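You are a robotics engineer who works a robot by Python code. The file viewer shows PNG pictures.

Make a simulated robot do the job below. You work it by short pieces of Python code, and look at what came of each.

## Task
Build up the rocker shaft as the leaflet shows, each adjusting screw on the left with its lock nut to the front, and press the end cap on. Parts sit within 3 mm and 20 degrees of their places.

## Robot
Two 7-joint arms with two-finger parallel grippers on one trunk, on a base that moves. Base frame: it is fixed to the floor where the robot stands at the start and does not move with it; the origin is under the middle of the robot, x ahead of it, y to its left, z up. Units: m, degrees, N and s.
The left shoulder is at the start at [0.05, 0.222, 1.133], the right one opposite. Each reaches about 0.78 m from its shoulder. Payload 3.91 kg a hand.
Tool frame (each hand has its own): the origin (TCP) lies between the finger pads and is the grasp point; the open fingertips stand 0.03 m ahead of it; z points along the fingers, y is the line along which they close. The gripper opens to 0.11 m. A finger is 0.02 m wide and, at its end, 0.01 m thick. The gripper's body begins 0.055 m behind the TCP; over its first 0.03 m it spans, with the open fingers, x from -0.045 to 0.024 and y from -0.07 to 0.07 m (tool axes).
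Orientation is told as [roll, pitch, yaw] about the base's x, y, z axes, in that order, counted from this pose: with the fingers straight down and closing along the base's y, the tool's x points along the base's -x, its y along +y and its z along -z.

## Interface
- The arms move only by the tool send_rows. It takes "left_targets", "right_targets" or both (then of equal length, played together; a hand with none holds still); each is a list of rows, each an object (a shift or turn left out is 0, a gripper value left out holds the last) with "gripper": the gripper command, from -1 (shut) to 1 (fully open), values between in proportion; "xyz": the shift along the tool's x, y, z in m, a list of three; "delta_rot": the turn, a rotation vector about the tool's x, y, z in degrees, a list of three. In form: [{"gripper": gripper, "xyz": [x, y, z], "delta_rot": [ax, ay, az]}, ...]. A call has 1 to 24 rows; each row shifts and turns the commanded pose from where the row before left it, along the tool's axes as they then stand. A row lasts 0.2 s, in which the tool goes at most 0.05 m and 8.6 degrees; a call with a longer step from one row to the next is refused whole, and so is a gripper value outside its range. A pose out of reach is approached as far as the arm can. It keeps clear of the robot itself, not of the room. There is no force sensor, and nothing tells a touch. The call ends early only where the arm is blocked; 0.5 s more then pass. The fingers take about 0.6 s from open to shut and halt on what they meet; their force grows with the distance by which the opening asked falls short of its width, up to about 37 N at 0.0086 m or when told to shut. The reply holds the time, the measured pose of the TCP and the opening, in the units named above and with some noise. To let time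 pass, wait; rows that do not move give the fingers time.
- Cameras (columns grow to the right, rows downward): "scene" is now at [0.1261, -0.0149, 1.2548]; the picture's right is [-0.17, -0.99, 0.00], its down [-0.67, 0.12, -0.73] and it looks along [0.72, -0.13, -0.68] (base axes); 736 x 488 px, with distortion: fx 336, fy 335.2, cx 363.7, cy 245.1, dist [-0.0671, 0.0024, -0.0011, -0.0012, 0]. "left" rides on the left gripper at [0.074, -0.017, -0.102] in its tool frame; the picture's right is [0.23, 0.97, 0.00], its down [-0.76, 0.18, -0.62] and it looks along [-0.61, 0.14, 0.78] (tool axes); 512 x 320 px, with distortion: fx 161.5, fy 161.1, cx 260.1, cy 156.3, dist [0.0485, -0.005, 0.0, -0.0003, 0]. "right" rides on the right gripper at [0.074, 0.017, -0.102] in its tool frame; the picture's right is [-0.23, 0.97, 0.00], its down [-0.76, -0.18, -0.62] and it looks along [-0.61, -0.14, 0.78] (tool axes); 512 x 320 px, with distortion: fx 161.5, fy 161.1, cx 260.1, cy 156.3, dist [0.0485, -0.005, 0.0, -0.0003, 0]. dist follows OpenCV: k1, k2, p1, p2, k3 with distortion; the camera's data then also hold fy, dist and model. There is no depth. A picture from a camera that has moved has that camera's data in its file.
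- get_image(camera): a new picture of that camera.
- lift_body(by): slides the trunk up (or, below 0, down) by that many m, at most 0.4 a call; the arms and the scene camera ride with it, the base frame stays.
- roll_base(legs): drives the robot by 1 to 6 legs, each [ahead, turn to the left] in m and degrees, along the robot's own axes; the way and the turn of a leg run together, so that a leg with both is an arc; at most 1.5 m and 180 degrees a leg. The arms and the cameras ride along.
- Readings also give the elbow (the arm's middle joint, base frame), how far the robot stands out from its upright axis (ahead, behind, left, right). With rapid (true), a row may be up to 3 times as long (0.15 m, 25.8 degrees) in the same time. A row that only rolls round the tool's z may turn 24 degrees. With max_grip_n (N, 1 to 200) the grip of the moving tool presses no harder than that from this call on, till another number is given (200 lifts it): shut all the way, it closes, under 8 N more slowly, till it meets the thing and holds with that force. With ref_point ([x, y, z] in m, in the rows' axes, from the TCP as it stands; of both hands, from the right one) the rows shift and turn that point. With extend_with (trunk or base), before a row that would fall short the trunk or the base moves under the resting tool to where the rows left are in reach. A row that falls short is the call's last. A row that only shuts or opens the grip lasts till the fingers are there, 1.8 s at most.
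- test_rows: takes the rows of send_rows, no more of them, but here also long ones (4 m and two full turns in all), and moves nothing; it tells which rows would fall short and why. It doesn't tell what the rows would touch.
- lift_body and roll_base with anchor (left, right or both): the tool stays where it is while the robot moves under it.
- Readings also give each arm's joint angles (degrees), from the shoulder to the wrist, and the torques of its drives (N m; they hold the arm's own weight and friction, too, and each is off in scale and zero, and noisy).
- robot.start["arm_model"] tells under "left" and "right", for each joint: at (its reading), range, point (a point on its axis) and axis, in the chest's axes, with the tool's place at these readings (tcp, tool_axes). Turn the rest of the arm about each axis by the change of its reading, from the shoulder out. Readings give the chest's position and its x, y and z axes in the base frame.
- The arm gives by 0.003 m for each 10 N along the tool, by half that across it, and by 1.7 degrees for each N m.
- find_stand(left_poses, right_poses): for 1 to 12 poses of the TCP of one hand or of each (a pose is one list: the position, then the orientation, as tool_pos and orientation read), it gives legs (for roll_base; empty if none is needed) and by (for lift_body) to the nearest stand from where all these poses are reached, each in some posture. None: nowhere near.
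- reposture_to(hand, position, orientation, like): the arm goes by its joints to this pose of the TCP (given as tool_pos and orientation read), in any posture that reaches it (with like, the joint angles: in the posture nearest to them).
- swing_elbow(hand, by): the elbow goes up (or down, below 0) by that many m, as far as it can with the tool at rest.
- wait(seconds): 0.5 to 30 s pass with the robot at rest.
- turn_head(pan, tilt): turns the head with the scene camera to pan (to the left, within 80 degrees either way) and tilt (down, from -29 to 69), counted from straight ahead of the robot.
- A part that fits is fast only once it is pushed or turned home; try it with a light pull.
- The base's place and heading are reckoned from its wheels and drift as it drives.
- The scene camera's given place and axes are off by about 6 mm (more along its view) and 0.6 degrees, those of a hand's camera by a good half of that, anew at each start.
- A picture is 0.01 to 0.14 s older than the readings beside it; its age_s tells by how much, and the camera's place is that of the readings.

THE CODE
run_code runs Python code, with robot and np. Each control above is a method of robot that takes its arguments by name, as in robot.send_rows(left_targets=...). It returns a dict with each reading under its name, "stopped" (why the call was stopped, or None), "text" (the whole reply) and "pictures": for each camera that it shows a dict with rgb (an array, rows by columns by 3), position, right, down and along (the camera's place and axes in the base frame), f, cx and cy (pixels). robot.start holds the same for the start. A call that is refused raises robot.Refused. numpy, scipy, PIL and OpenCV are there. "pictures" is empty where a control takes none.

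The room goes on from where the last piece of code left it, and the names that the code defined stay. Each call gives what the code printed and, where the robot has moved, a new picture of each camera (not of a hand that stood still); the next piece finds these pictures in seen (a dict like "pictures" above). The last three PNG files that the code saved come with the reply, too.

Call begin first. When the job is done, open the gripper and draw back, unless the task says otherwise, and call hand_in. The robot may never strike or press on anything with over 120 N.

Request:
begin()

```text
The code runs in /workdir/runs/start0.
time_s: 0.0
left_tool_pos: [0.4666, 0.1048, 1.2109]
left_orientation: [0.0, 0.0, 0.2]
left_opening: 0.1099
left_joint angles: [125.6, 19.7, -95.2, 67.8, -60.8, 108.6, -128.5]
left_joint torques: [13.79, -0.33, 3.68, -1.69, 0.15, -0.2, -0.22]
left_elbow: [0.2835, 0.3042, 1.2976]
right_tool_pos: [0.2309, -0.1588, 1.2401]
right_orientation: [0.0, -0.1, 0.0]
right_opening: 0.1101
right_joint angles: [132.5, 43.0, -70.5, 113.6, -36.7, 115.2, -90.7]
right_joint torques: [6.91, -1.98, 2.88, -3.48, -0.03, 0.06, 0.02]
right_elbow: [0.2139, -0.4111, 1.2959]
trunk travel left (down, up): [-0.375, 0.107]
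robot x, y, heading: [-0.0006, -0.0014, 0.1]
stands out: [0.514, 0.293, 0.37, 0.478]
chest position: [0.0003, 0.0001, 1.1328]
chest axes: [[1.0, 0.0, 0.0], [0.0, 1.0, 0.0], [0.0, 0.0, 1.0]]
head pan, tilt: [-9.8, 42.7]
at 0 s; pictures: scene, right, left
```

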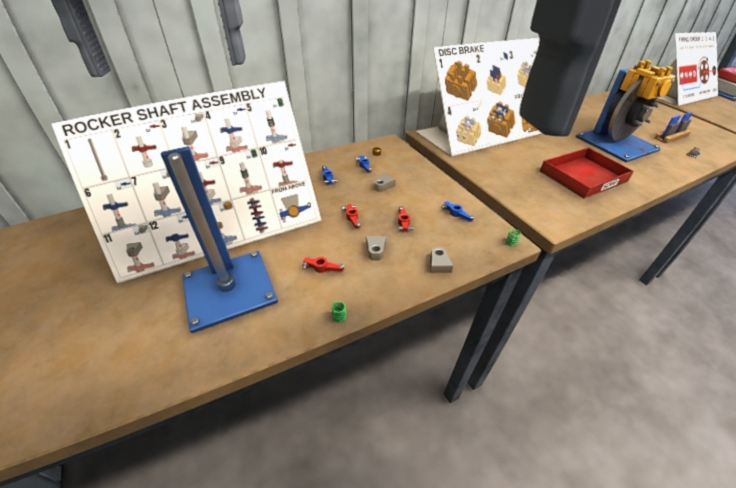

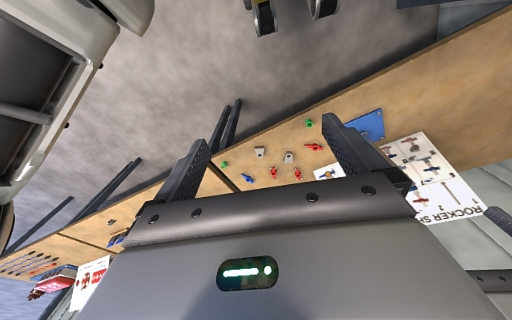

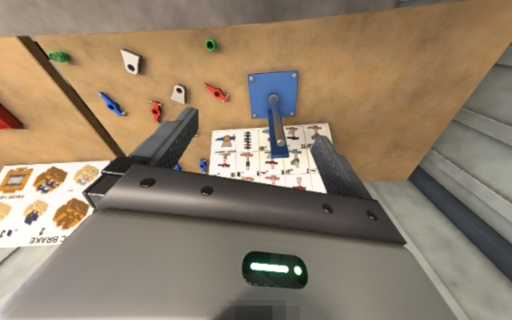

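```python
from PIL import Image
import cv2
print(robot.start.keys())
for k,v in robot.start.items():
    if k not in ('pictures','text'): print(k, v)
for c,p in robot.start['pictures'].items():
    print(c, {k:v for k,v in p.items() if k!='rgb'})
im=robot.start['pictures']['scene']['rgb']
def crop(im,x0,y0,x1,y1,s,name):
    Image.fromarray(im[y0:y1,x0:x1]).resize((int((x1-x0)*s),int((y1-y0)*s)),Image.LANCZOS).save(name)
crop(im,40,70,340,340,4,'a.png')
crop(im,280,130,540,340,5,'b.png')
```

```text
dict_keys(['stopped', 'text', 'time_s', 'left_tool_pos', 'left_orientation', 'left_opening', 'left_joint angles', 'left_joint torques', 'left_elbow', 'right_tool_pos', 'right_orientation', 'right_opening', 'right_joint angles', 'right_joint torques', 'right_elbow', 'trunk travel left (down, up)', 'robot x, y, heading', 'stands out', 'chest position', 'chest axes', 'head pan, tilt', 'pictures', 'arm_model'])
stopped None
time_s 0.0
left_tool_pos [0.4666, 0.1048, 1.2109]
left_orientation [0.0, 0.0, 0.2]
left_opening 0.1099
left_joint angles [125.6, 19.7, -95.2, 67.8, -60.8, 108.6, -128.5]
left_joint torques [13.79, -0.33, 3.68, -1.69, 0.15, -0.2, -0.22]
left_elbow [0.2835, 0.3042, 1.2976]
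right_tool_pos [0.2309, -0.1588, 1.2401]
right_orientation [0.0, -0.1, 0.0]
right_opening 0.1101
right_joint angles [132.5, 43.0, -70.5, 113.6, -36.7, 115.2, -90.7]
right_joint torques [6.91, -1.98, 2.88, -3.48, -0.03, 0.06, 0.02]
right_elbow [0.2139, -0.4111, 1.2959]
trunk travel left (down, up) [-0.375, 0.107]
robot x, y, heading [-0.0006, -0.0014, 0.1]
stands out [0.514, 0.293, 0.37, 0.478]
chest position [0.0003, 0.0001, 1.1328]
chest axes [[1.0, 0.0, 0.0], [0.0, 1.0, 0.0], [0.0, 0.0, 1.0]]
head pan, tilt [-9.8, 42.7]
arm_model {'left': {'at': [125.63, 19.72, -95.23, 67.78, -60.83, 108.63, -128.54], 'range': [[-66.0, 170.0], [-23.0, 147.0], [-147.0, 147.0], [2.0, 144.0], [-164.0, 164.0], [-115.0, 115.0], [-172.0, 172.0]], 'point': [[0.05, 0.1578, 0.0], [0.05, 0.2222, 0.0], [0.1183, 0.2524, 0.049], [0.2842, 0.3039, 0.1656], [0.3504, 0.249, 0.2044], [0.4662, 0.1041, 0.2671], [0.4663, 0.1041, 0.2121]], 'axis': [[0.0, -1.0, 0.0], [-0.5826, 0.0, 0.8127], [-0.7651, -0.3374, -0.5484], [0.5552, 0.0859, -0.8273], [-0.5914, 0.7402, -0.32], [0.7813, 0.6242, 0.0], [-0.0004, 0.0005, 1.0]], 'slides': [False, False, False, False, False, False, False], 'tcp': [0.4663, 0.104, 0.0771], 'tool_axes': [[-1.0, -0.0015, -0.0004], [-0.0015, 1.0, -0.0005], [0.0004, -0.0005, -1.0]]}, 'right': {'at': [132.5, 42.98, -70.5, 113.62, -36.72, 115.16, -90.72], 'range': [[-66.0, 170.0], [-23.0, 147.0], [-147.0, 147.0], [2.0, 144.0], [-164.0, 164.0], [-115.0, 115.0], [-172.0, 172.0]], 'point': [[0.05, -0.1578, 0.0], [0.05, -0.2222, 0.0], [0.0982, -0.2831, 0.0441], [0.2155, -0.4114, 0.1607], [0.2284, -0.3349, 0.2144], [0.2307, -0.1577, 0.2977], [0.2307, -0.1577, 0.2427]], 'axis': [[0.0, -1.0, 0.0], [0.6755, 0.0, -0.7373], [0.5394, -0.6818, 0.4942], [-0.8046, -0.2442, 0.5413], [0.0115, 0.905, 0.4253], [-0.9999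, 0.0126, 0.0001], [-0.0001, 0.0001, -1.0]], 'slides': [False, False, False, False, False, False, False], 'tcp': [0.2306, -0.1577, 0.1077], 'tool_axes': [[-1.0, 0.0, 0.0001], [0.0, 1.0, 0.0001], [-0.0001, 0.0001, -1.0]]}}
scene {'position': array([ 0.1261, -0.0149,  1.2548]), 'right': array([-0.1703, -0.9854,  0.    ]), 'down': array([-0.6688,  0.1156, -0.7344]), 'along': array([ 0.7237, -0.1251, -0.6787]), 'f': 336.0, 'cx': 363.7, 'cy': 245.1, 'fy': 335.2, 'dist': array([-0.0671,  0.0024, -0.0011, -0.0012,  0.    ]), 'model': 'radial', 'age_s': 0.03}
right {'position': array([ 0.1567, -0.1423,  1.3424]), 'right': array([2.281e-01, 9.736e-01, 5.000e-04]), 'down': array([ 0.7617, -0.1787,  0.6229]), 'along': array([ 0.6066, -0.1416, -0.7824]), 'f': 161.5, 'cx': 260.1, 'cy': 156.3, 'fy': 161.1, 'dist': array([ 0.0485, -0.005 ,  0.    , -0.0003,  0.    ]), 'model': 'radial', 'age_s': 0.013}
left {'position': array([0.3933, 0.086 , 1.3122]), 'right': array([-0.2287,  0.9735, -0.0015]), 'down': array([0.7619, 0.18  , 0.6223]), 'along': array([ 0.6061,  0.1411, -0.7828]), 'f': 161.5, 'cx': 260.1, 'cy': 156.3, 'fy': 161.1, 'dist': array([ 0.0485, -0.005 ,  0.    , -0.0003,  0.    ]), 'model': 'radial', 'age_s': 0.021}
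at 0 s; pictures: a.png, b.png
```

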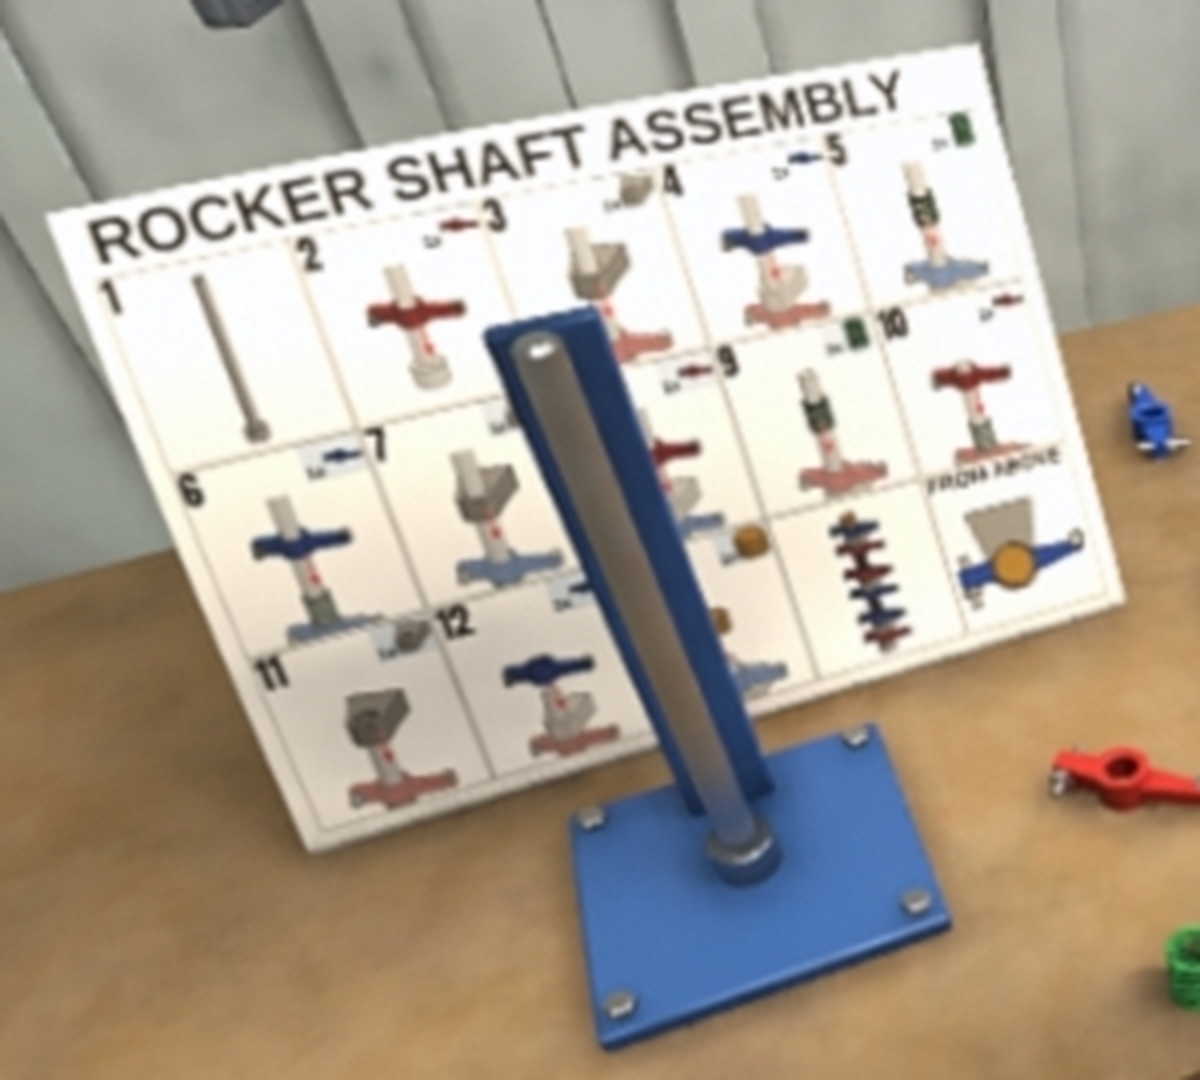

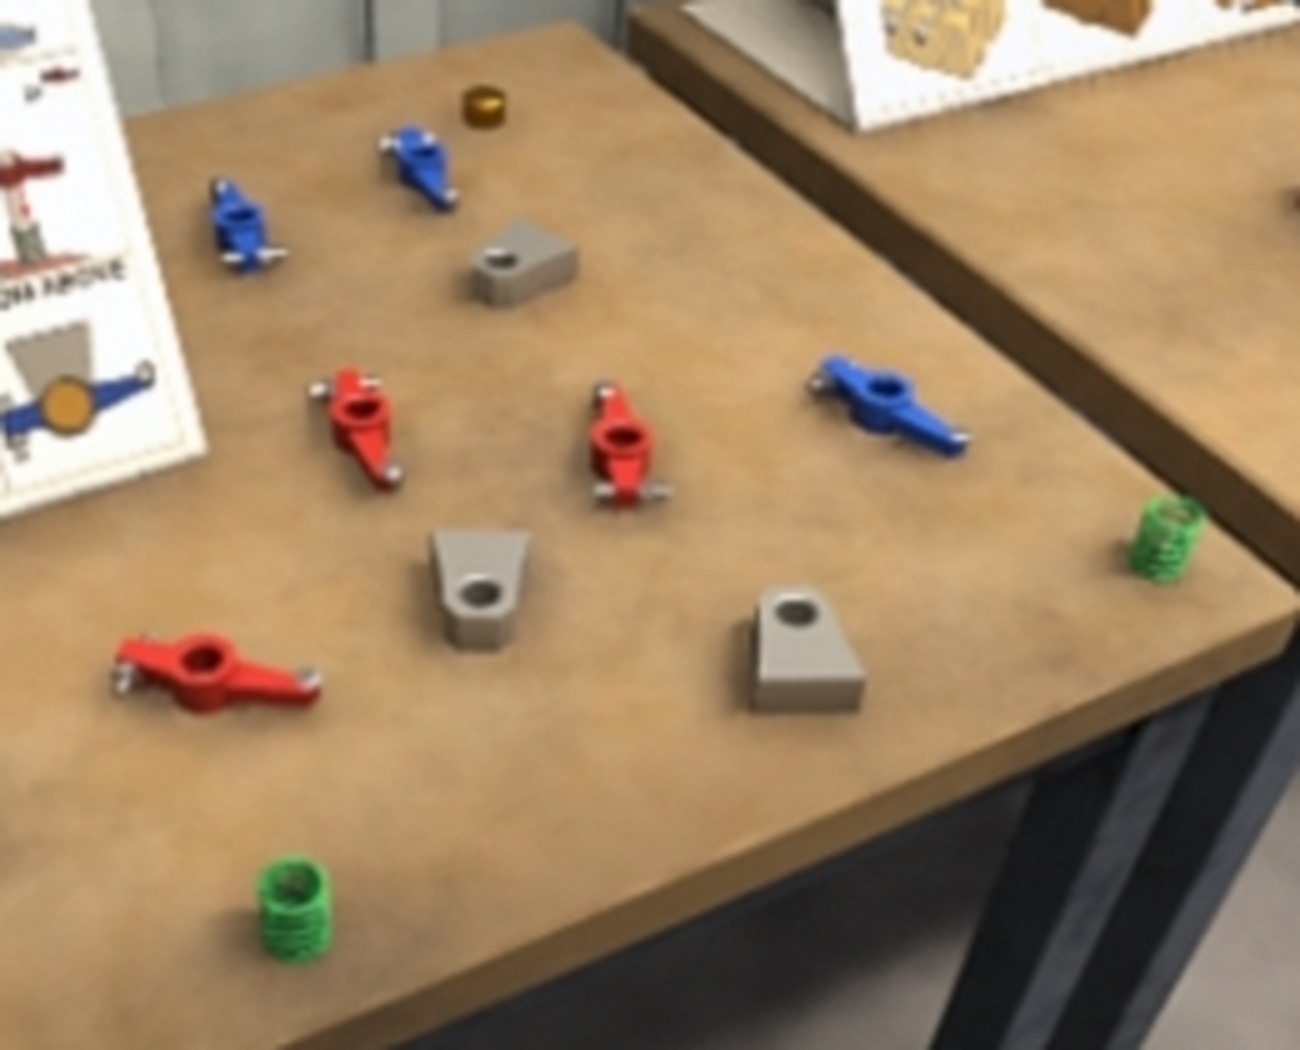

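```python
from scipy.spatial.transform import Rotation as Rot
np.set_printoptions(precision=4,suppress=True)
R0=np.diag([-1.,1,-1])
def o2R(o): return Rot.from_euler('xyz',o,degrees=True).as_matrix()@R0
def R2o(R): return Rot.from_matrix(R@R0).as_euler('xyz',degrees=True)
def Kd(p): return np.array([[p['f'],0,p['cx']],[0,p['fy'],p['cy']],[0,0,1.]]),np.array(p['dist'],float)
def camR(p):
    M=np.stack([p['right'],p['down'],p['along']],1)
    u,s,vt=np.linalg.svd(M); return u@vt
def ray(p,uv):
    K,d=Kd(p)
    n=cv2.undistortPointsIter(np.array(uv,float).reshape(-1,1,2),K,d,None,None,(3,50,1e-9)).reshape(-1,2)
    v=np.c_[n,np.ones(len(n))]@camR(p).T
    v/=np.linalg.norm(v,axis=1)[:,None]
    return v if np.ndim(uv)>1 else v[0]
def proj(p,X):
    K,d=Kd(p); X=np.array(X,float)
    c=(X.reshape(-1,3)-p['position'])@camR(p)
    uv,_=cv2.projectPoints(c,np.zeros(3),np.zeros(3),K,d)
    uv=uv.reshape(-1,2)
    return uv if X.ndim>1 else uv[0]
def onz(p,uv,z):
    v=ray(p,uv); t=(z-p['position'][2])/v[...,2]
    return p['position']+v*np.asarray(t)[...,None]
def tri(obs):
    A=np.zeros((3,3));b=np.zeros(3)
    for p,uv in obs:
        v=ray(p,uv);M=np.eye(3)-np.outer(v,v);A+=M;b+=M@p['position']
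    X=np.linalg.solve(A,b)
    return X,[np.round(proj(p,X)-uv,1) for p,uv in obs]
S=robot.start['pictures']
print('spring1',tri([(S['scene'],(338.5,312)),(S['left'],(211,45)),(S['right'],(309,123))]))
print('spring2',tri([(S['scene'],(513,238)),(S['left'],(59,57)),(S['right'],(224,164))]))
print('shaft top',tri([(S['scene'],(175,157)),(S['left'],(281,143))]))
print('shaft base',tri([(S['scene'],(226,282)),(S['left'],(273,99))]))
print('bolt FL',tri([(S['scene'],(195,321)),(S['left'],(294,75))]))
print('bolt FR',tri([(S['scene'],(269,295.5)),(S['left'],(252,78))]))
crop(S['left']['rgb'],0,0,350,200,4,'a.png')
```

```text
spring1 (array([ 0.4632, -0.0299,  0.7972]), [array([-0.5, -1.5]), array([-0.3,  0.5]), array([-0.1, -1. ])])
spring2 (array([ 0.5894, -0.413 ,  0.7921]), [array([-0.9, -0.6]), array([ 0.4, -0.5]), array([-0.5,  0.1])])
shaft top (array([0.5568, 0.164 , 1.0477]), [array([-1.7,  0.3]), array([-1.1,  0.1])])
shaft base (array([0.5568, 0.1639, 0.7991]), [array([-0.8,  0.3]), array([-0.5,  0.1])])
bolt FL (array([0.4777, 0.2039, 0.7996]), [array([-0.6,  0.2]), array([-0.3,  0. ])])
bolt FR (array([0.5136, 0.0868, 0.7973]), [array([-1.3,  0.6]), array([-0.8,  0.1])])
at 0 s; pictures: a.png
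```

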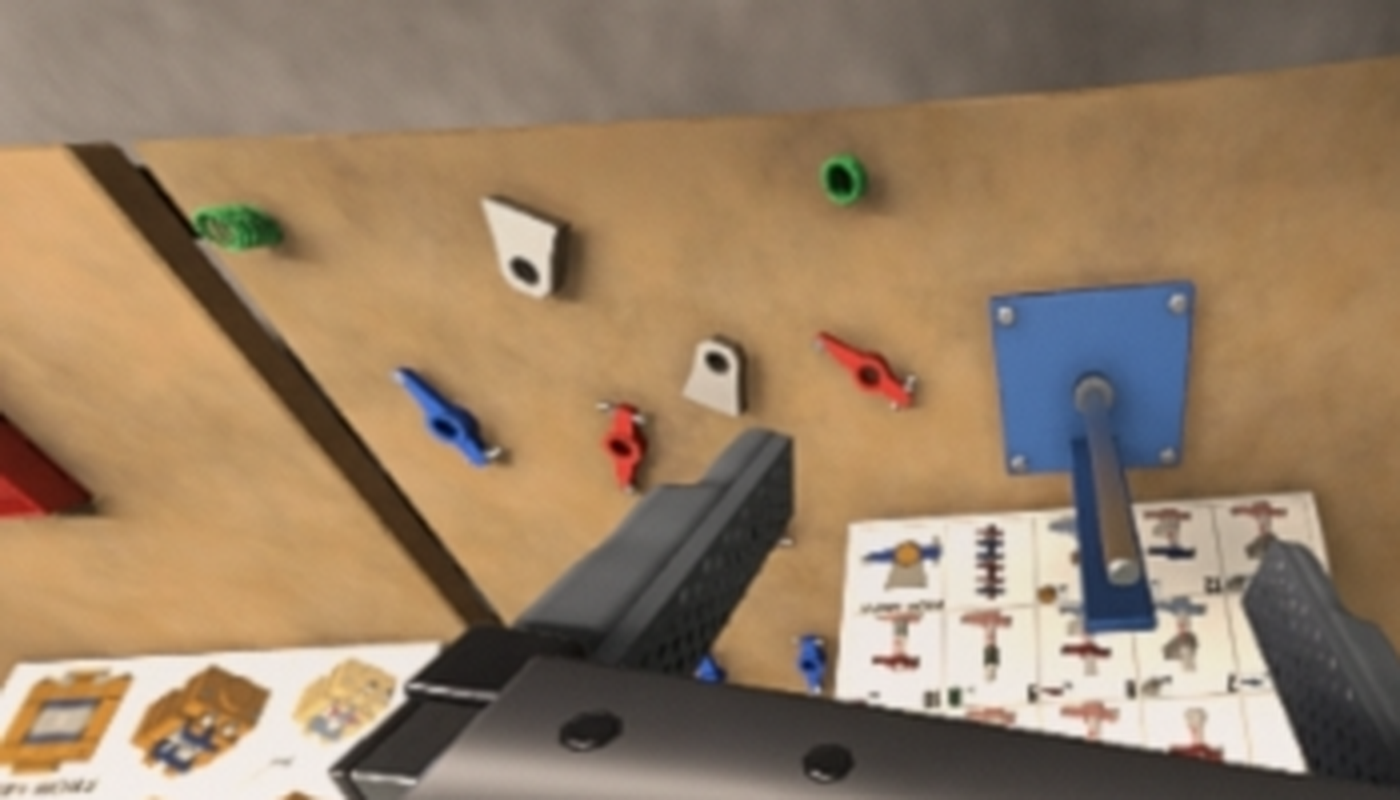

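```python
p=S['scene']
pts={'red1':(321,262),'red2':(352,212),'red3':(404.5,217.5),'blue1':(327.5,173),'blue2':(364,161),'blue3':(457,208),'ped1':(376,249),'ped2':(439,252.5),'ped3':(380,182),'spr1':(338.5,306),'spr2':(515,233),'cap':(377,150)}
for k,v in pts.items(): print(k,onz(p,v,0.80))
for k,v in {'edgeL':(0,470),'edgeM':(330,340),'edgeR':(541,250),'backR':(395,134),'backL':(0,229),'leafBL':(117,283),'leafBR':(321,222)}.items(): print(k,onz(p,v,0.78))
print(tri([(S['scene'],(287,82)),(S['right'],(480,205))]))
r=robot.get_image(camera='scene'); print(r['text'])
```

```text
red1 [ 0.5782 -0.011   0.8   ]
red2 [ 0.7231 -0.0916  0.8   ]
red3 [ 0.6839 -0.2021  0.8   ]
blue1 [ 0.9009 -0.053   0.8   ]
blue2 [ 0.9475 -0.1578  0.8   ]
blue3 [ 0.6979 -0.3299  0.8   ]
ped1 [ 0.5957 -0.1207  0.8   ]
ped2 [ 0.5648 -0.2402  0.8   ]
ped3 [ 0.8346 -0.1789  0.8   ]
spr1 [ 0.4701 -0.0317  0.8   ]
spr2 [ 0.5936 -0.4195  0.8   ]
cap [ 1.0055 -0.2061  0.8   ]
edgeL [0.2847 0.4378 0.78  ]
edgeM [ 0.4203 -0.011   0.78  ]
edgeR [ 0.5539 -0.4654  0.78  ]
backR [ 1.1456 -0.2956  0.78  ]
backL [0.8362 0.7511 0.78  ]
leafBL [0.6065 0.3818 0.78  ]
leafBR [ 0.7244 -0.0207  0.78  ]
(array([ 0.3081, -0.0001,  1.2304]), [array([-24.3, -62.3]), array([-35.9, -27.4])])
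taken
at 0 s; pictures: none, as the robot has not moved
```

```python
last=dict(robot.start)
def upd(r):
    for k,v in r.items():
        if k not in('pictures',): last[k]=v
    if r.get('stopped'): print('STOPPED:',r['stopped'])
    return r
r=upd(robot.roll_base(legs=[[0,16.6]]));print(r['text'])
r=upd(robot.turn_head(pan=0,tilt=35));print(r['text'])
```

```text
time_s: 1.5
left_tool_pos: [0.4163, 0.2352, 1.2104]
left_orientation: [0.0, -0.1, 16.9]
left_opening: 0.1099
left_joint angles: [125.6, 19.8, -95.2, 67.8, -60.9, 108.6, -128.6]
left_joint torques: [13.4, -0.55, 3.47, -1.9, 0.09, -0.1, -0.22]
left_elbow: [0.1844, 0.3725, 1.2998]
right_tool_pos: [0.2668, -0.0851, 1.2413]
right_orientation: [-0.1, 0.0, 16.8]
right_opening: 0.1101
right_joint angles: [132.5, 43.0, -70.4, 113.6, -36.7, 115.3, -90.7]
right_joint torques: [6.38, -1.69, 3.09, -3.24, -0.03, 0.02, 0.02]
right_elbow: [0.3227, -0.3311, 1.292]
trunk travel left (down, up): [-0.375, 0.107]
robot x, y, heading: [-0.0007, -0.0002, 16.9]
stands out: [0.514, 0.293, 0.369, 0.479]
chest position: [0.0004, -0.0003, 1.1328]
chest axes: [[0.9572, 0.2895, 0.0], [-0.2895, 0.9572, 0.0005], [0.0001, -0.0004, 1.0]]
head pan, tilt: [-9.8, 42.7]
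time_s: 2.6
left_tool_pos: [0.4166, 0.236, 1.2094]
left_orientation: [0.0, -0.1, 16.9]
left_opening: 0.1099
left_joint angles: [125.6, 19.8, -95.2, 67.8, -60.9, 108.6, -128.6]
left_joint torques: [13.89, -0.17, 3.64, -1.76, 0.13, -0.17, -0.21]
left_elbow: [0.1849, 0.3779, 1.2976]
right_tool_pos: [0.2668, -0.0848, 1.2408]
right_orientation: [-0.1, 0.0, 16.8]
right_opening: 0.1101
right_joint angles: [132.4, 43.0, -70.4, 113.6, -36.7, 115.2, -90.7]
right_joint torques: [6.89, -2.04, 2.87, -3.67, -0.03, 0.06, 0.04]
right_elbow: [0.3268, -0.3321, 1.2925]
trunk travel left (down, up): [-0.375, 0.107]
robot x, y, heading: [-0.0007, -0.0002, 17.0]
stands out: [0.514, 0.293, 0.37, 0.478]
chest position: [0.0003, 0.0001, 1.1328]
chest axes: [[0.9571, 0.2899, 0.0], [-0.2899, 0.9571, 0.0], [0.0, 0.0, 1.0]]
head pan, tilt: [0.1, 35.1]
at 3 s; pictures: scene, right, left
```

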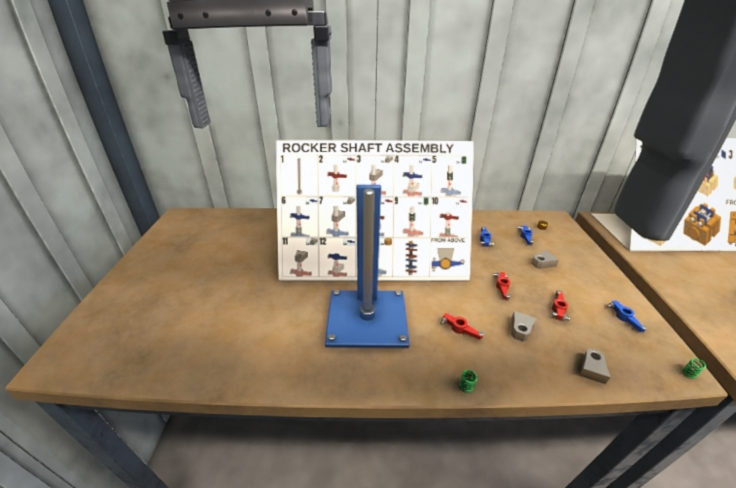

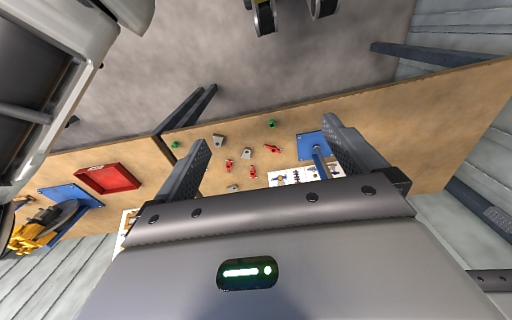

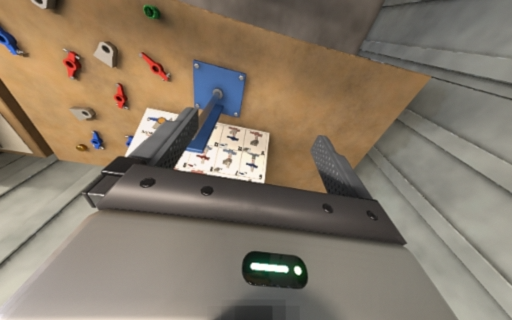

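```python
TH=16.7
RT=Rot.from_euler('z',TH,degrees=True).as_matrix()   # bench->base
def toT(p):
    q=dict(p)
    for k in('position','right','down','along'): q[k]=RT.T@np.array(p[k])
    return q
def pose(h):
    return RT.T@np.array(last[h+'_tool_pos']), RT.T@o2R(last[h+'_orientation'])
def TR(yaw=0,tilt=0,flip=False,roll=0):
    # fingers lean forward by tilt from straight down, heading yaw (bench frame); flip: camera on far/top side
    R=Rot.from_euler('z',yaw,degrees=True).as_matrix()@Rot.from_euler('y',-tilt,degrees=True).as_matrix()@R0
    return R@Rot.from_euler('z',(180 if flip else 0)+roll,degrees=True).as_matrix()
def pic(c):
    r=robot.get_image(camera=c); return toT(r['pictures'][c])
def mkrows(p0,Ra,p1,Rb,step=0.04,astep=8.0,grip=None,n=None):
    rv=Rot.from_matrix(Ra.T@Rb).as_rotvec()
    if n is None: n=int(max(1,np.ceil(np.linalg.norm(p1-p0)/step),np.ceil(np.degrees(np.linalg.norm(rv))/astep)))
    rows=[];R=Ra.copy();dR=Rot.from_rotvec(rv/n).as_matrix()
    for i in range(n):
        row={'xyz':[float(x) for x in R.T@((p1-p0)/n)],'delta_rot':[float(x) for x in np.degrees(rv/n)]}
        if grip is not None: row['gripper']=grip
        rows.append(row);R=R@dR
    return rows
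def bpose(p,R): return [float(x) for x in RT@np.array(p)]+[float(x) for x in R2o(RT@R)]
def status(h):
    p,R=pose(h)
    print(h,'p',p,'z',R[:,2],'y',R[:,1],'open',last[h+'_opening'],'J',last[h+'_joint angles'],'el',RT.T@np.array(last[h+'_elbow']))
r0=robot.get_image(camera='scene'); print(r0.keys())
p=pic('scene'); S1=p
crop(p['rgb'],265,130,485,360,5,'a.png')
for k,v in {'leafBL':(279,280),'leafBR':(470,280),'edgeL':(7,390),'edgeR':(727,396),'backL':(165,209),'backR':(573,212)}.items(): print(k,onz(p,v,0.78))
print(tri([(p,(276,141)),(toT(S['scene']),(52,123))]))
for h in('left','right'): status(h)
```

```text
dict_keys(['stopped', 'text', 'taken', 'pictures'])
leafBL [0.6914 0.1893 0.78  ]
leafBR [ 0.6925 -0.2327  0.78  ]
edgeL [0.4023 0.5932 0.78  ]
edgeR [ 0.3927 -0.5988  0.78  ]
backL [1.0162 0.6117 0.78  ]
backR [ 1.0034 -0.6322  0.78  ]
(array([0.825 , 0.1856, 1.0469]), [array([ 0.1, -0.3]), array([0. , 0.4])])
left p [0.4668 0.1063 1.2094] z [ 0.0017  0.     -1.    ] y [-0.0035  1.      0.    ] open 0.1099 J [125.6, 19.8, -95.2, 67.8, -60.9, 108.6, -128.6] el [0.2857 0.3088 1.2976]
right p [ 0.2312 -0.1579  1.2408] z [ 0.     -0.0017 -1.    ] y [-0.0017  1.     -0.0017] open 0.1101 J [132.4, 43.0, -70.4, 113.6, -36.7, 115.2, -90.7] el [ 0.2176 -0.412   1.2925]
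at 3 s; pictures: a.png
```

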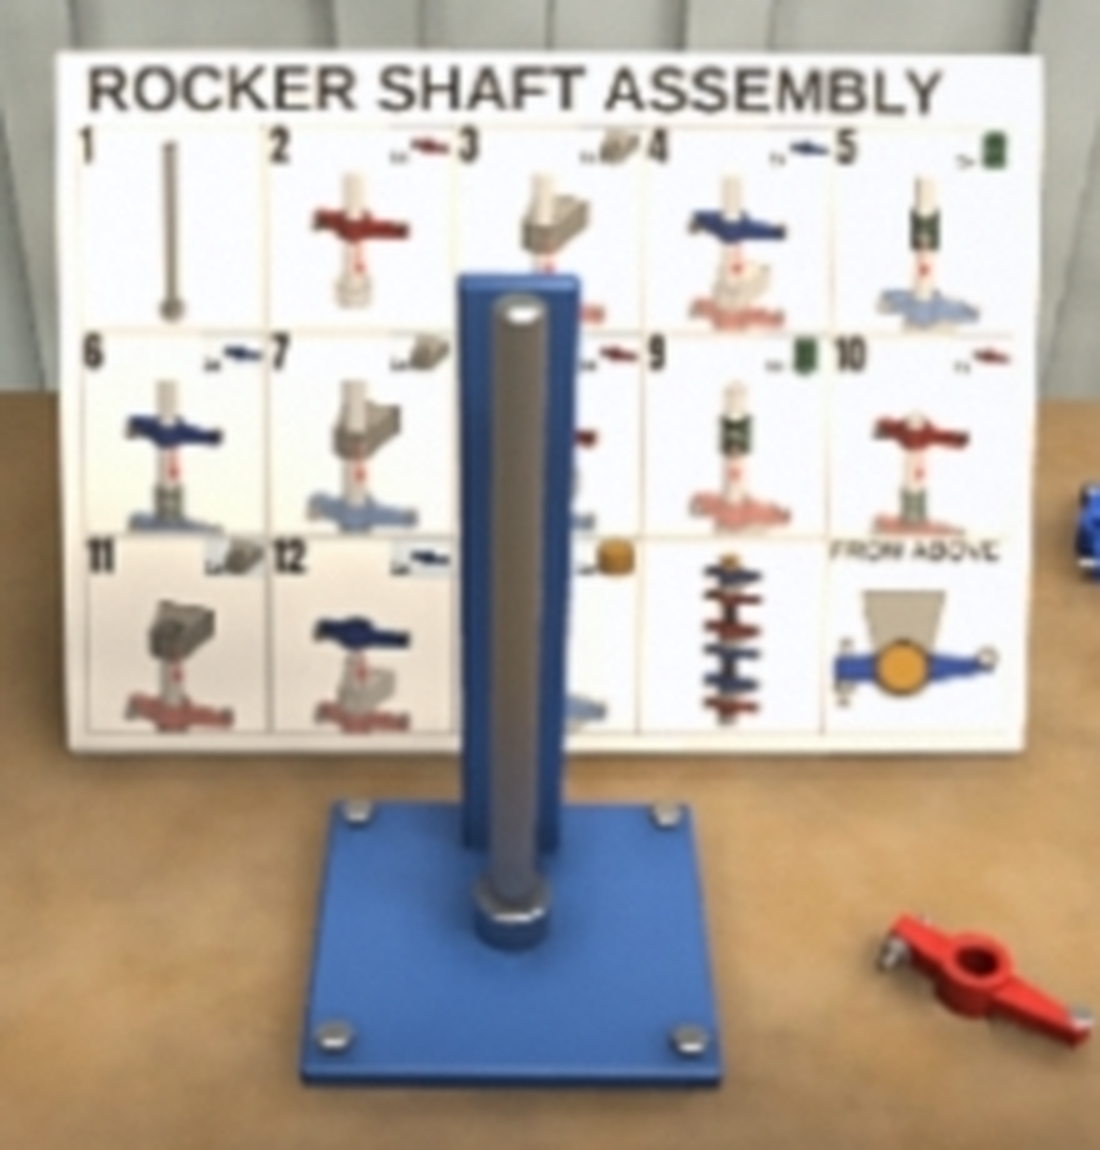

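```python
ps=[pic('left') for i in range(8)]
print(np.array([q['position'] for q in ps]).std(0), np.array([q['along'] for q in ps]).std(0), [q['age_s'] for q in ps])
print(np.abs(ps[0]['rgb'].astype(float)-ps[1]['rgb']).mean())
CMD={h:pose(h) for h in('left','right')}
def sync(h=None):
    for k in([h] if h else('left','right')): CMD[k]=pose(k)
def send(h,rows,**kw):
    r=None
    for i in range(0,len(rows),24):
        r=upd(robot.send_rows(**{h+'_targets':rows[i:i+24]},**kw))
        if r['stopped']: break
    return r
def test(h,rows):
    r=robot.test_rows(**{h+'_targets':rows[:24]}); return r
def go(h,p=None,R=None,step=0.04,astep=8.0,grip=None,n=None,quiet=False,**kw):
    p0,Ra=CMD[h]
    p=p0 if p is None else np.array(p,float); R=Ra if R is None else R
    rows=mkrows(p0,Ra,p,R,step,astep,grip,n)
    r=send(h,rows,**kw)
    if r['stopped']: sync(h); print(r['text'])
    else: CMD[h]=(p,R)
    pm,Rm=pose(h)
    if not quiet: print(h,'at',pm,'err mm',np.round((pm-p)*1000,1),'deg',np.round(np.degrees(Rot.from_matrix(Rm@R.T).as_rotvec()),2),'open',last[h+'_opening'])
    return r
def tgo(h,p,R,frm=None):
    p0,Ra=CMD[h]
    return test(h,mkrows(p0,Ra,np.array(p,float),R,0.05,8.5))
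print(tgo('left',[0.53,0.0,1.12],TR()))
print(tgo('right',[0.5,-0.2,1.0],TR()))
```

```text
[0. 0. 0.] [0. 0. 0.] [0.039, 0.039, 0.039, 0.039, 0.039, 0.039, 0.039, 0.039]
1.368719482421875
{'stopped': None, 'text': 'every row is in reach', 'every row is in reach': '', 'pictures': {}}
{'stopped': None, 'text': 'every row is in reach', 'every row is in reach': '', 'pictures': {}}
at 3 s; pictures: scene
```

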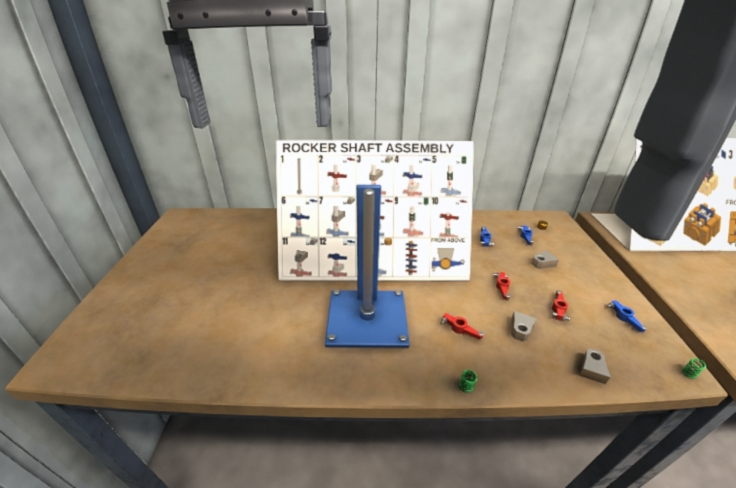

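```python
go('left',[0.53,0.0,1.12],TR())
go('right',[0.45,-0.25,1.15],TR())
go('right',[0.54,-0.23,0.90],TR())
for h in('left','right'): status(h)
L1=pic('left');R1=pic('right')
crop(L1['rgb'],150,20,380,190,5,'a.png');crop(R1['rgb'],60,0,460,190,3.5,'b.png')
```

```text
left at [ 0.5296 -0.0014  1.1209] err mm [-0.4 -1.4  0.9] deg [0.  0.  0.2] open 0.1099
right at [ 0.4494 -0.2487  1.1471] err mm [-0.6  1.3 -2.9] deg [-0.1  0.1  0.2] open 0.1101
right at [ 0.54   -0.2277  0.8982] err mm [ 0.   2.3 -1.8] deg [-0.1  0.1  0.2] open 0.1101
left p [ 0.5292 -0.0009  1.1219] z [ 0.0017  0.     -1.    ] y [-0.0035  1.      0.    ] open 0.1099 J [114.8, -2.6, -100.8, 43.9, -64.3, 99.8, -133.6] el [0.3212 0.1879 1.2551]
right p [ 0.54   -0.2277  0.8982] z [-0.0017 -0.0018 -1.    ] y [-0.0035  1.     -0.0017] open 0.1101 J [96.4, 35.5, -110.0, 74.1, -80.2, 75.9, -143.5] el [ 0.3034 -0.3793  1.1556]
at 8 s; pictures: scene, right, left, a.png, b.png
```

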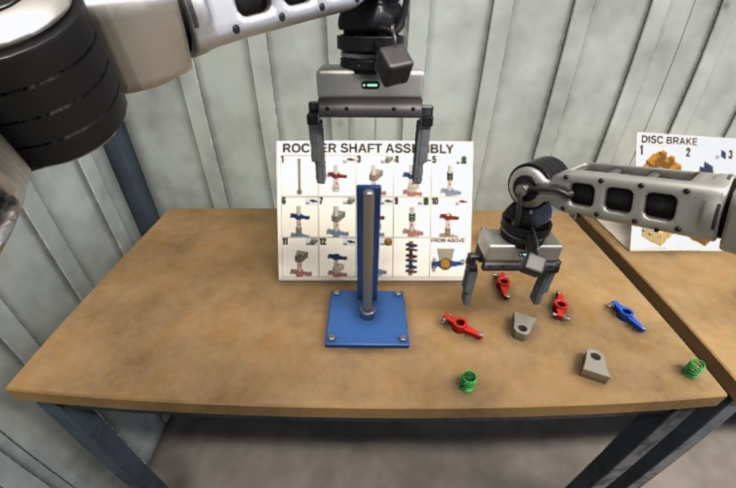

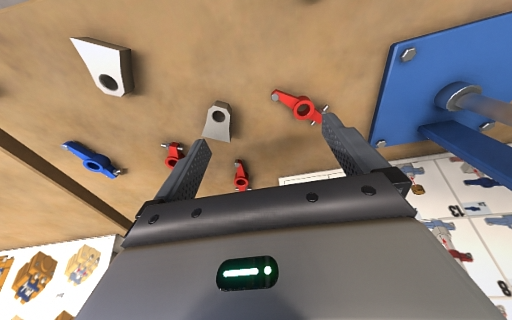

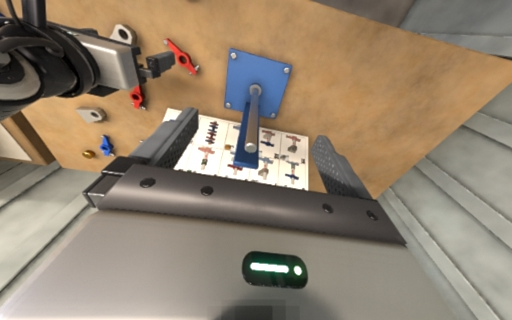

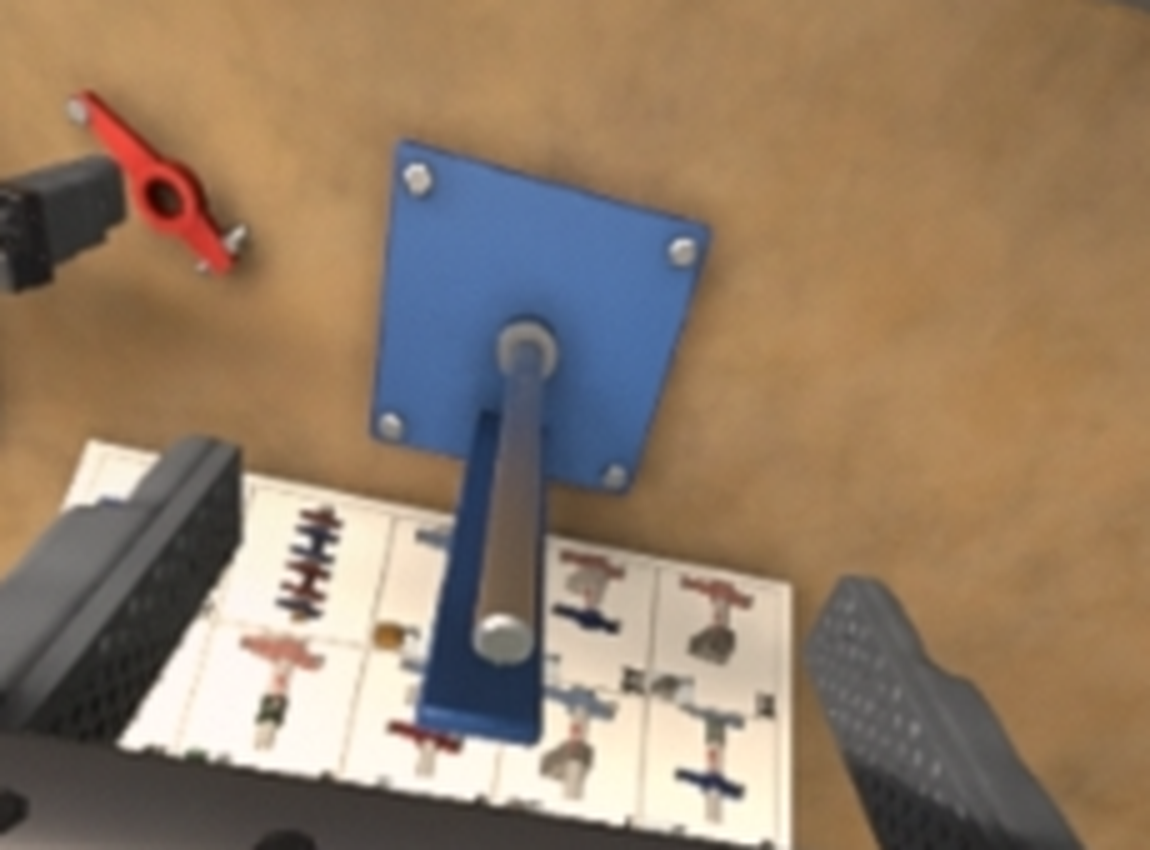

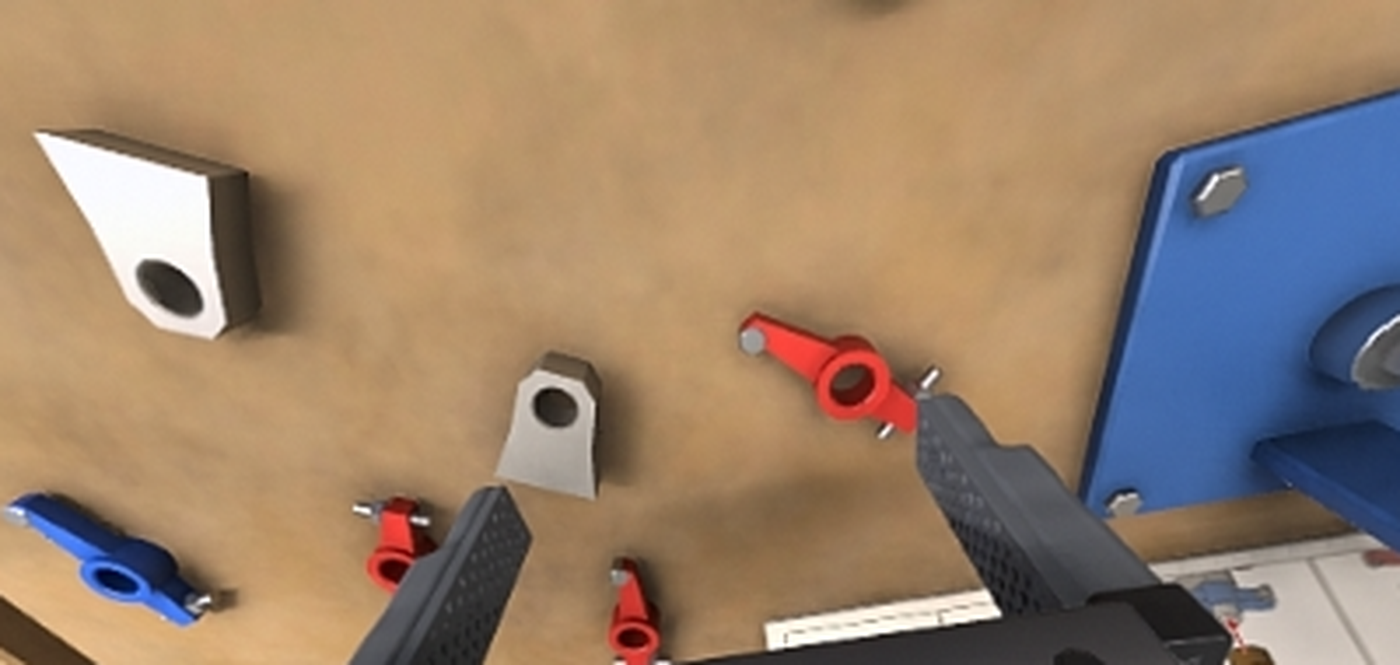

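```python
go('left',[0.40,0.30,1.15],TR())
P=np.array([0.551,-0.176,0.79])
V={}
def shot(name,c='right'):
    robot_r=upd(robot.wait(seconds=0.5))
    p=pic(c); p['tool']=pose(c) if c!='scene' else None
    p['cmd']=CMD.get(c)
    V[name]=p; return p
for nm,yaw,tilt in[('r1a',0,0),('r1b',45,20),('r1c',90,35)]:
    R=TR(yaw,tilt); t=P-0.07*R[:,2]
    tt=tgo('right',t,R)['text']; print(nm,tt)
    if tt.startswith('every'):
        go('right',t,R); shot(nm); status('right')
def montage(items,name,s=4,cols=2):
    ims=[np.array(Image.fromarray(im).resize((int(im.shape[1]*s),int(im.shape[0]*s)),Image.BICUBIC)) for im in items]
    h=max(i.shape[0] for i in ims);w=max(i.shape[1] for i in ims)
    rows=(len(ims)+cols-1)//cols
    M=np.zeros((h*rows,w*cols,3),np.uint8)
    for k,i in enumerate(ims): M[(k//cols)*h:(k//cols)*h+i.shape[0],(k%cols)*w:(k%cols)*w+i.shape[1]]=i
    Image.fromarray(M).save(name)
montage([V[k]['rgb'][60:170,190:330] for k in V],'a.png',5)
```

```text
left at [0.3977 0.2983 1.15  ] err mm [-2.3 -1.7 -0. ] deg [-0.1 -0.2  0.2] open 0.1099
r1a every row is in reach
right at [ 0.5517 -0.1744  0.8609] err mm [0.7 1.6 0.9] deg [-0.1  0.1  0.1] open 0.1101
right p [ 0.5518 -0.1743  0.8613] z [ 0.     -0.0017 -1.    ] y [-0.0035  1.     -0.0017] open 0.1101 J [91.3, 26.1, -109.6, 67.2, -81.3, 73.0, -140.4] el [ 0.3282 -0.3348  1.1305]
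r1b right hand would fall short: row 6 (row 6: joint 7 at its end (1 is at the shoulder); short by 0.004 m and 8.0 degrees; another posture of the arm reaches the last pose; with extend_with the robot looks for a place from which the rows are in reach)
r1c right hand would fall short: row 5, 6, 7, 8, 9, 10, 11, 12 (row 5: joint 7 at its end (1 is at the shoulder); short by 0.004 m and 7.0 degrees; another posture of the arm reaches the last pose; with extend_with the robot looks for a place from which the rows are in reach)
at 11 s; pictures: scene, right, left, a.png
```

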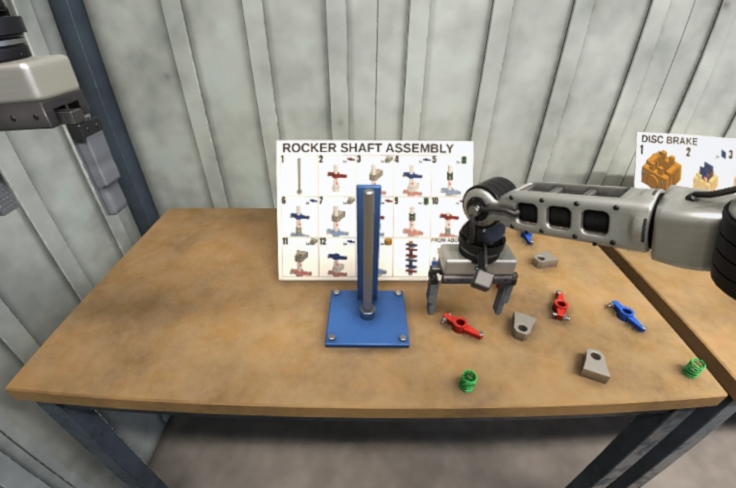

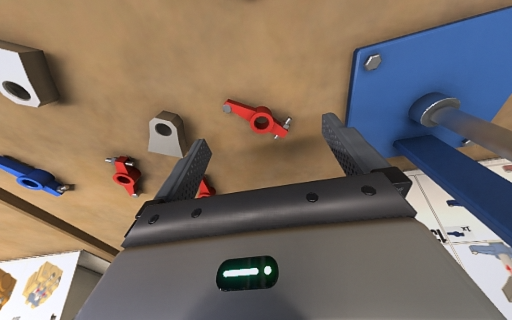

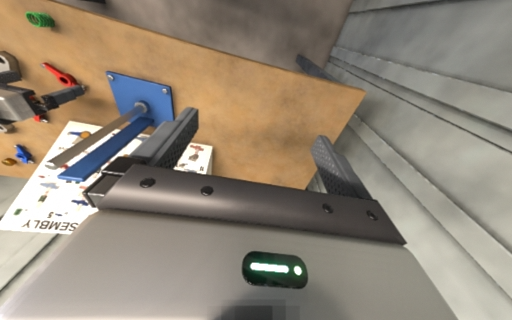

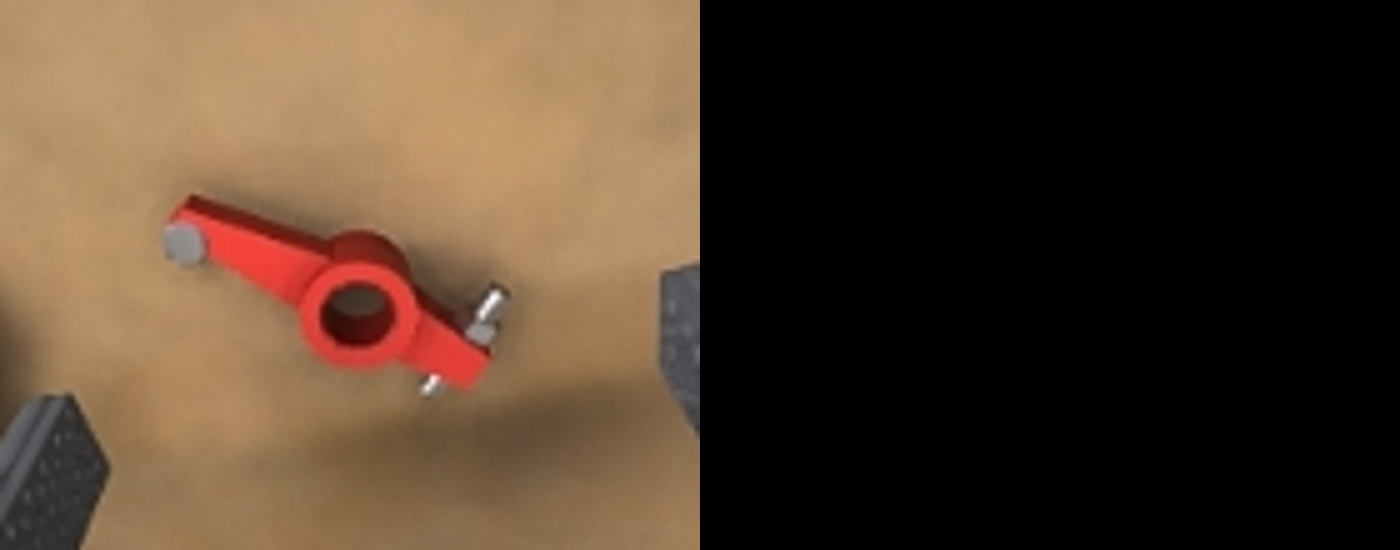

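```python
AM=robot.start['arm_model']
def fk(h,q):
    m=AM[h];T=np.eye(4);pts=[]
    for i in range(7):
        a=np.array(m['axis'][i]);a=a/np.linalg.norm(a);pt=np.array(m['point'][i])
        pts.append(T[:3,:3]@pt+T[:3,3])
        Ri=Rot.from_rotvec(a*np.radians(q[i]-m['at'][i])).as_matrix()
        Ti=np.eye(4);Ti[:3,:3]=Ri;Ti[:3,3]=pt-Ri@pt;T=T@Ti
    return T[:3,:3]@np.array(m['tcp'])+T[:3,3],T[:3,:3]@np.array(m['tool_axes']).T,np.array(pts)
def chest():
    return RT.T@np.array(last['chest position']),RT.T@np.array(last['chest axes']).T
c,Rc=chest();pp,RR,pts=fk('right',last['right_joint angles']);print(c+Rc@pp,pose('right')[0],c+pts@Rc.T)
P=np.array([0.551,-0.185,0.79])
for nm,yaw,tilt in[('r1b',-45,0),('r1c',-90,0),('r1d',-135,0),('r1e',-179,0)]:
    R=TR(yaw,tilt); t=P-0.075*R[:,2]
    tt=tgo('right',t,R)['text']; print(nm,tt)
    if tt.startswith('every'):
        go('right',t,R); shot(nm); status('right')
montage([V[k]['rgb'][0:190,100:420] for k in ['r1b','r1c','r1d','r1e']],'a.png',2.5)
```

```text
[ 0.5506 -0.1747  0.8621] [ 0.5518 -0.1743  0.8613] [[ 0.0494 -0.1582  1.1339]
 [ 0.0496 -0.2226  1.1339]
 [ 0.1299 -0.2617  1.1357]
 [ 0.3256 -0.336   1.1334]
 [ 0.4067 -0.2942  1.1094]
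 [ 0.5507 -0.1745  1.0521]
 [ 0.5507 -0.1746  0.9971]]
r1b every row is in reach
right at [ 0.5509 -0.1831  0.8651] err mm [-0.1  1.9  0.1] deg [-0.07  0.07  0.  ] open 0.1101
right p [ 0.551  -0.1832  0.8651] z [-0.0012  0.0012 -1.    ] y [0.7046 0.7096 0.    ] open 0.1101 J [92.1, 27.1, -111.2, 67.7, -80.2, 72.0, -96.3] el [ 0.3263 -0.34    1.1397]
r1c every row is in reach
right at [ 0.5502 -0.1832  0.8639] err mm [-0.8  1.8 -1.1] deg [-0.   0.1  0.1] open 0.1101
right p [ 0.5516 -0.1834  0.865 ] z [ 0.  0. -1.] y [1.     0.0017 0.    ] open 0.1101 J [92.5, 26.9, -112.2, 67.5, -79.4, 71.6, -51.6] el [ 0.3257 -0.3402  1.1419]
r1d every row is in reach
right at [ 0.552  -0.1838  0.8644] err mm [ 1.   1.2 -0.6] deg [-0.   -0.28 -0.2 ] open 0.1101
right p [ 0.5519 -0.184   0.864 ] z [ 0.0025 -0.     -1.    ] y [ 0.7059 -0.7083  0.0017] open 0.1101 J [93.7, 26.6, -115.0, 67.8, -77.6, 69.7, -6.5] el [ 0.3238 -0.3402  1.1469]
r1e every row is in reach
right at [ 0.5519 -0.1839  0.8648] err mm [ 0.9  1.1 -0.2] deg [ 0.1  0.  -0.2] open 0.1101
right p [ 0.552 -0.184  0.865] z [ 0.0017  0.0018 -1.    ] y [ 0.0157 -0.9999 -0.0017] open 0.1101 J [94.4, 25.9, -116.5, 67.2, -76.1, 69.1, 37.1] el [ 0.3261 -0.3365  1.1528]
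at 20 s; pictures: scene, right, a.png
```

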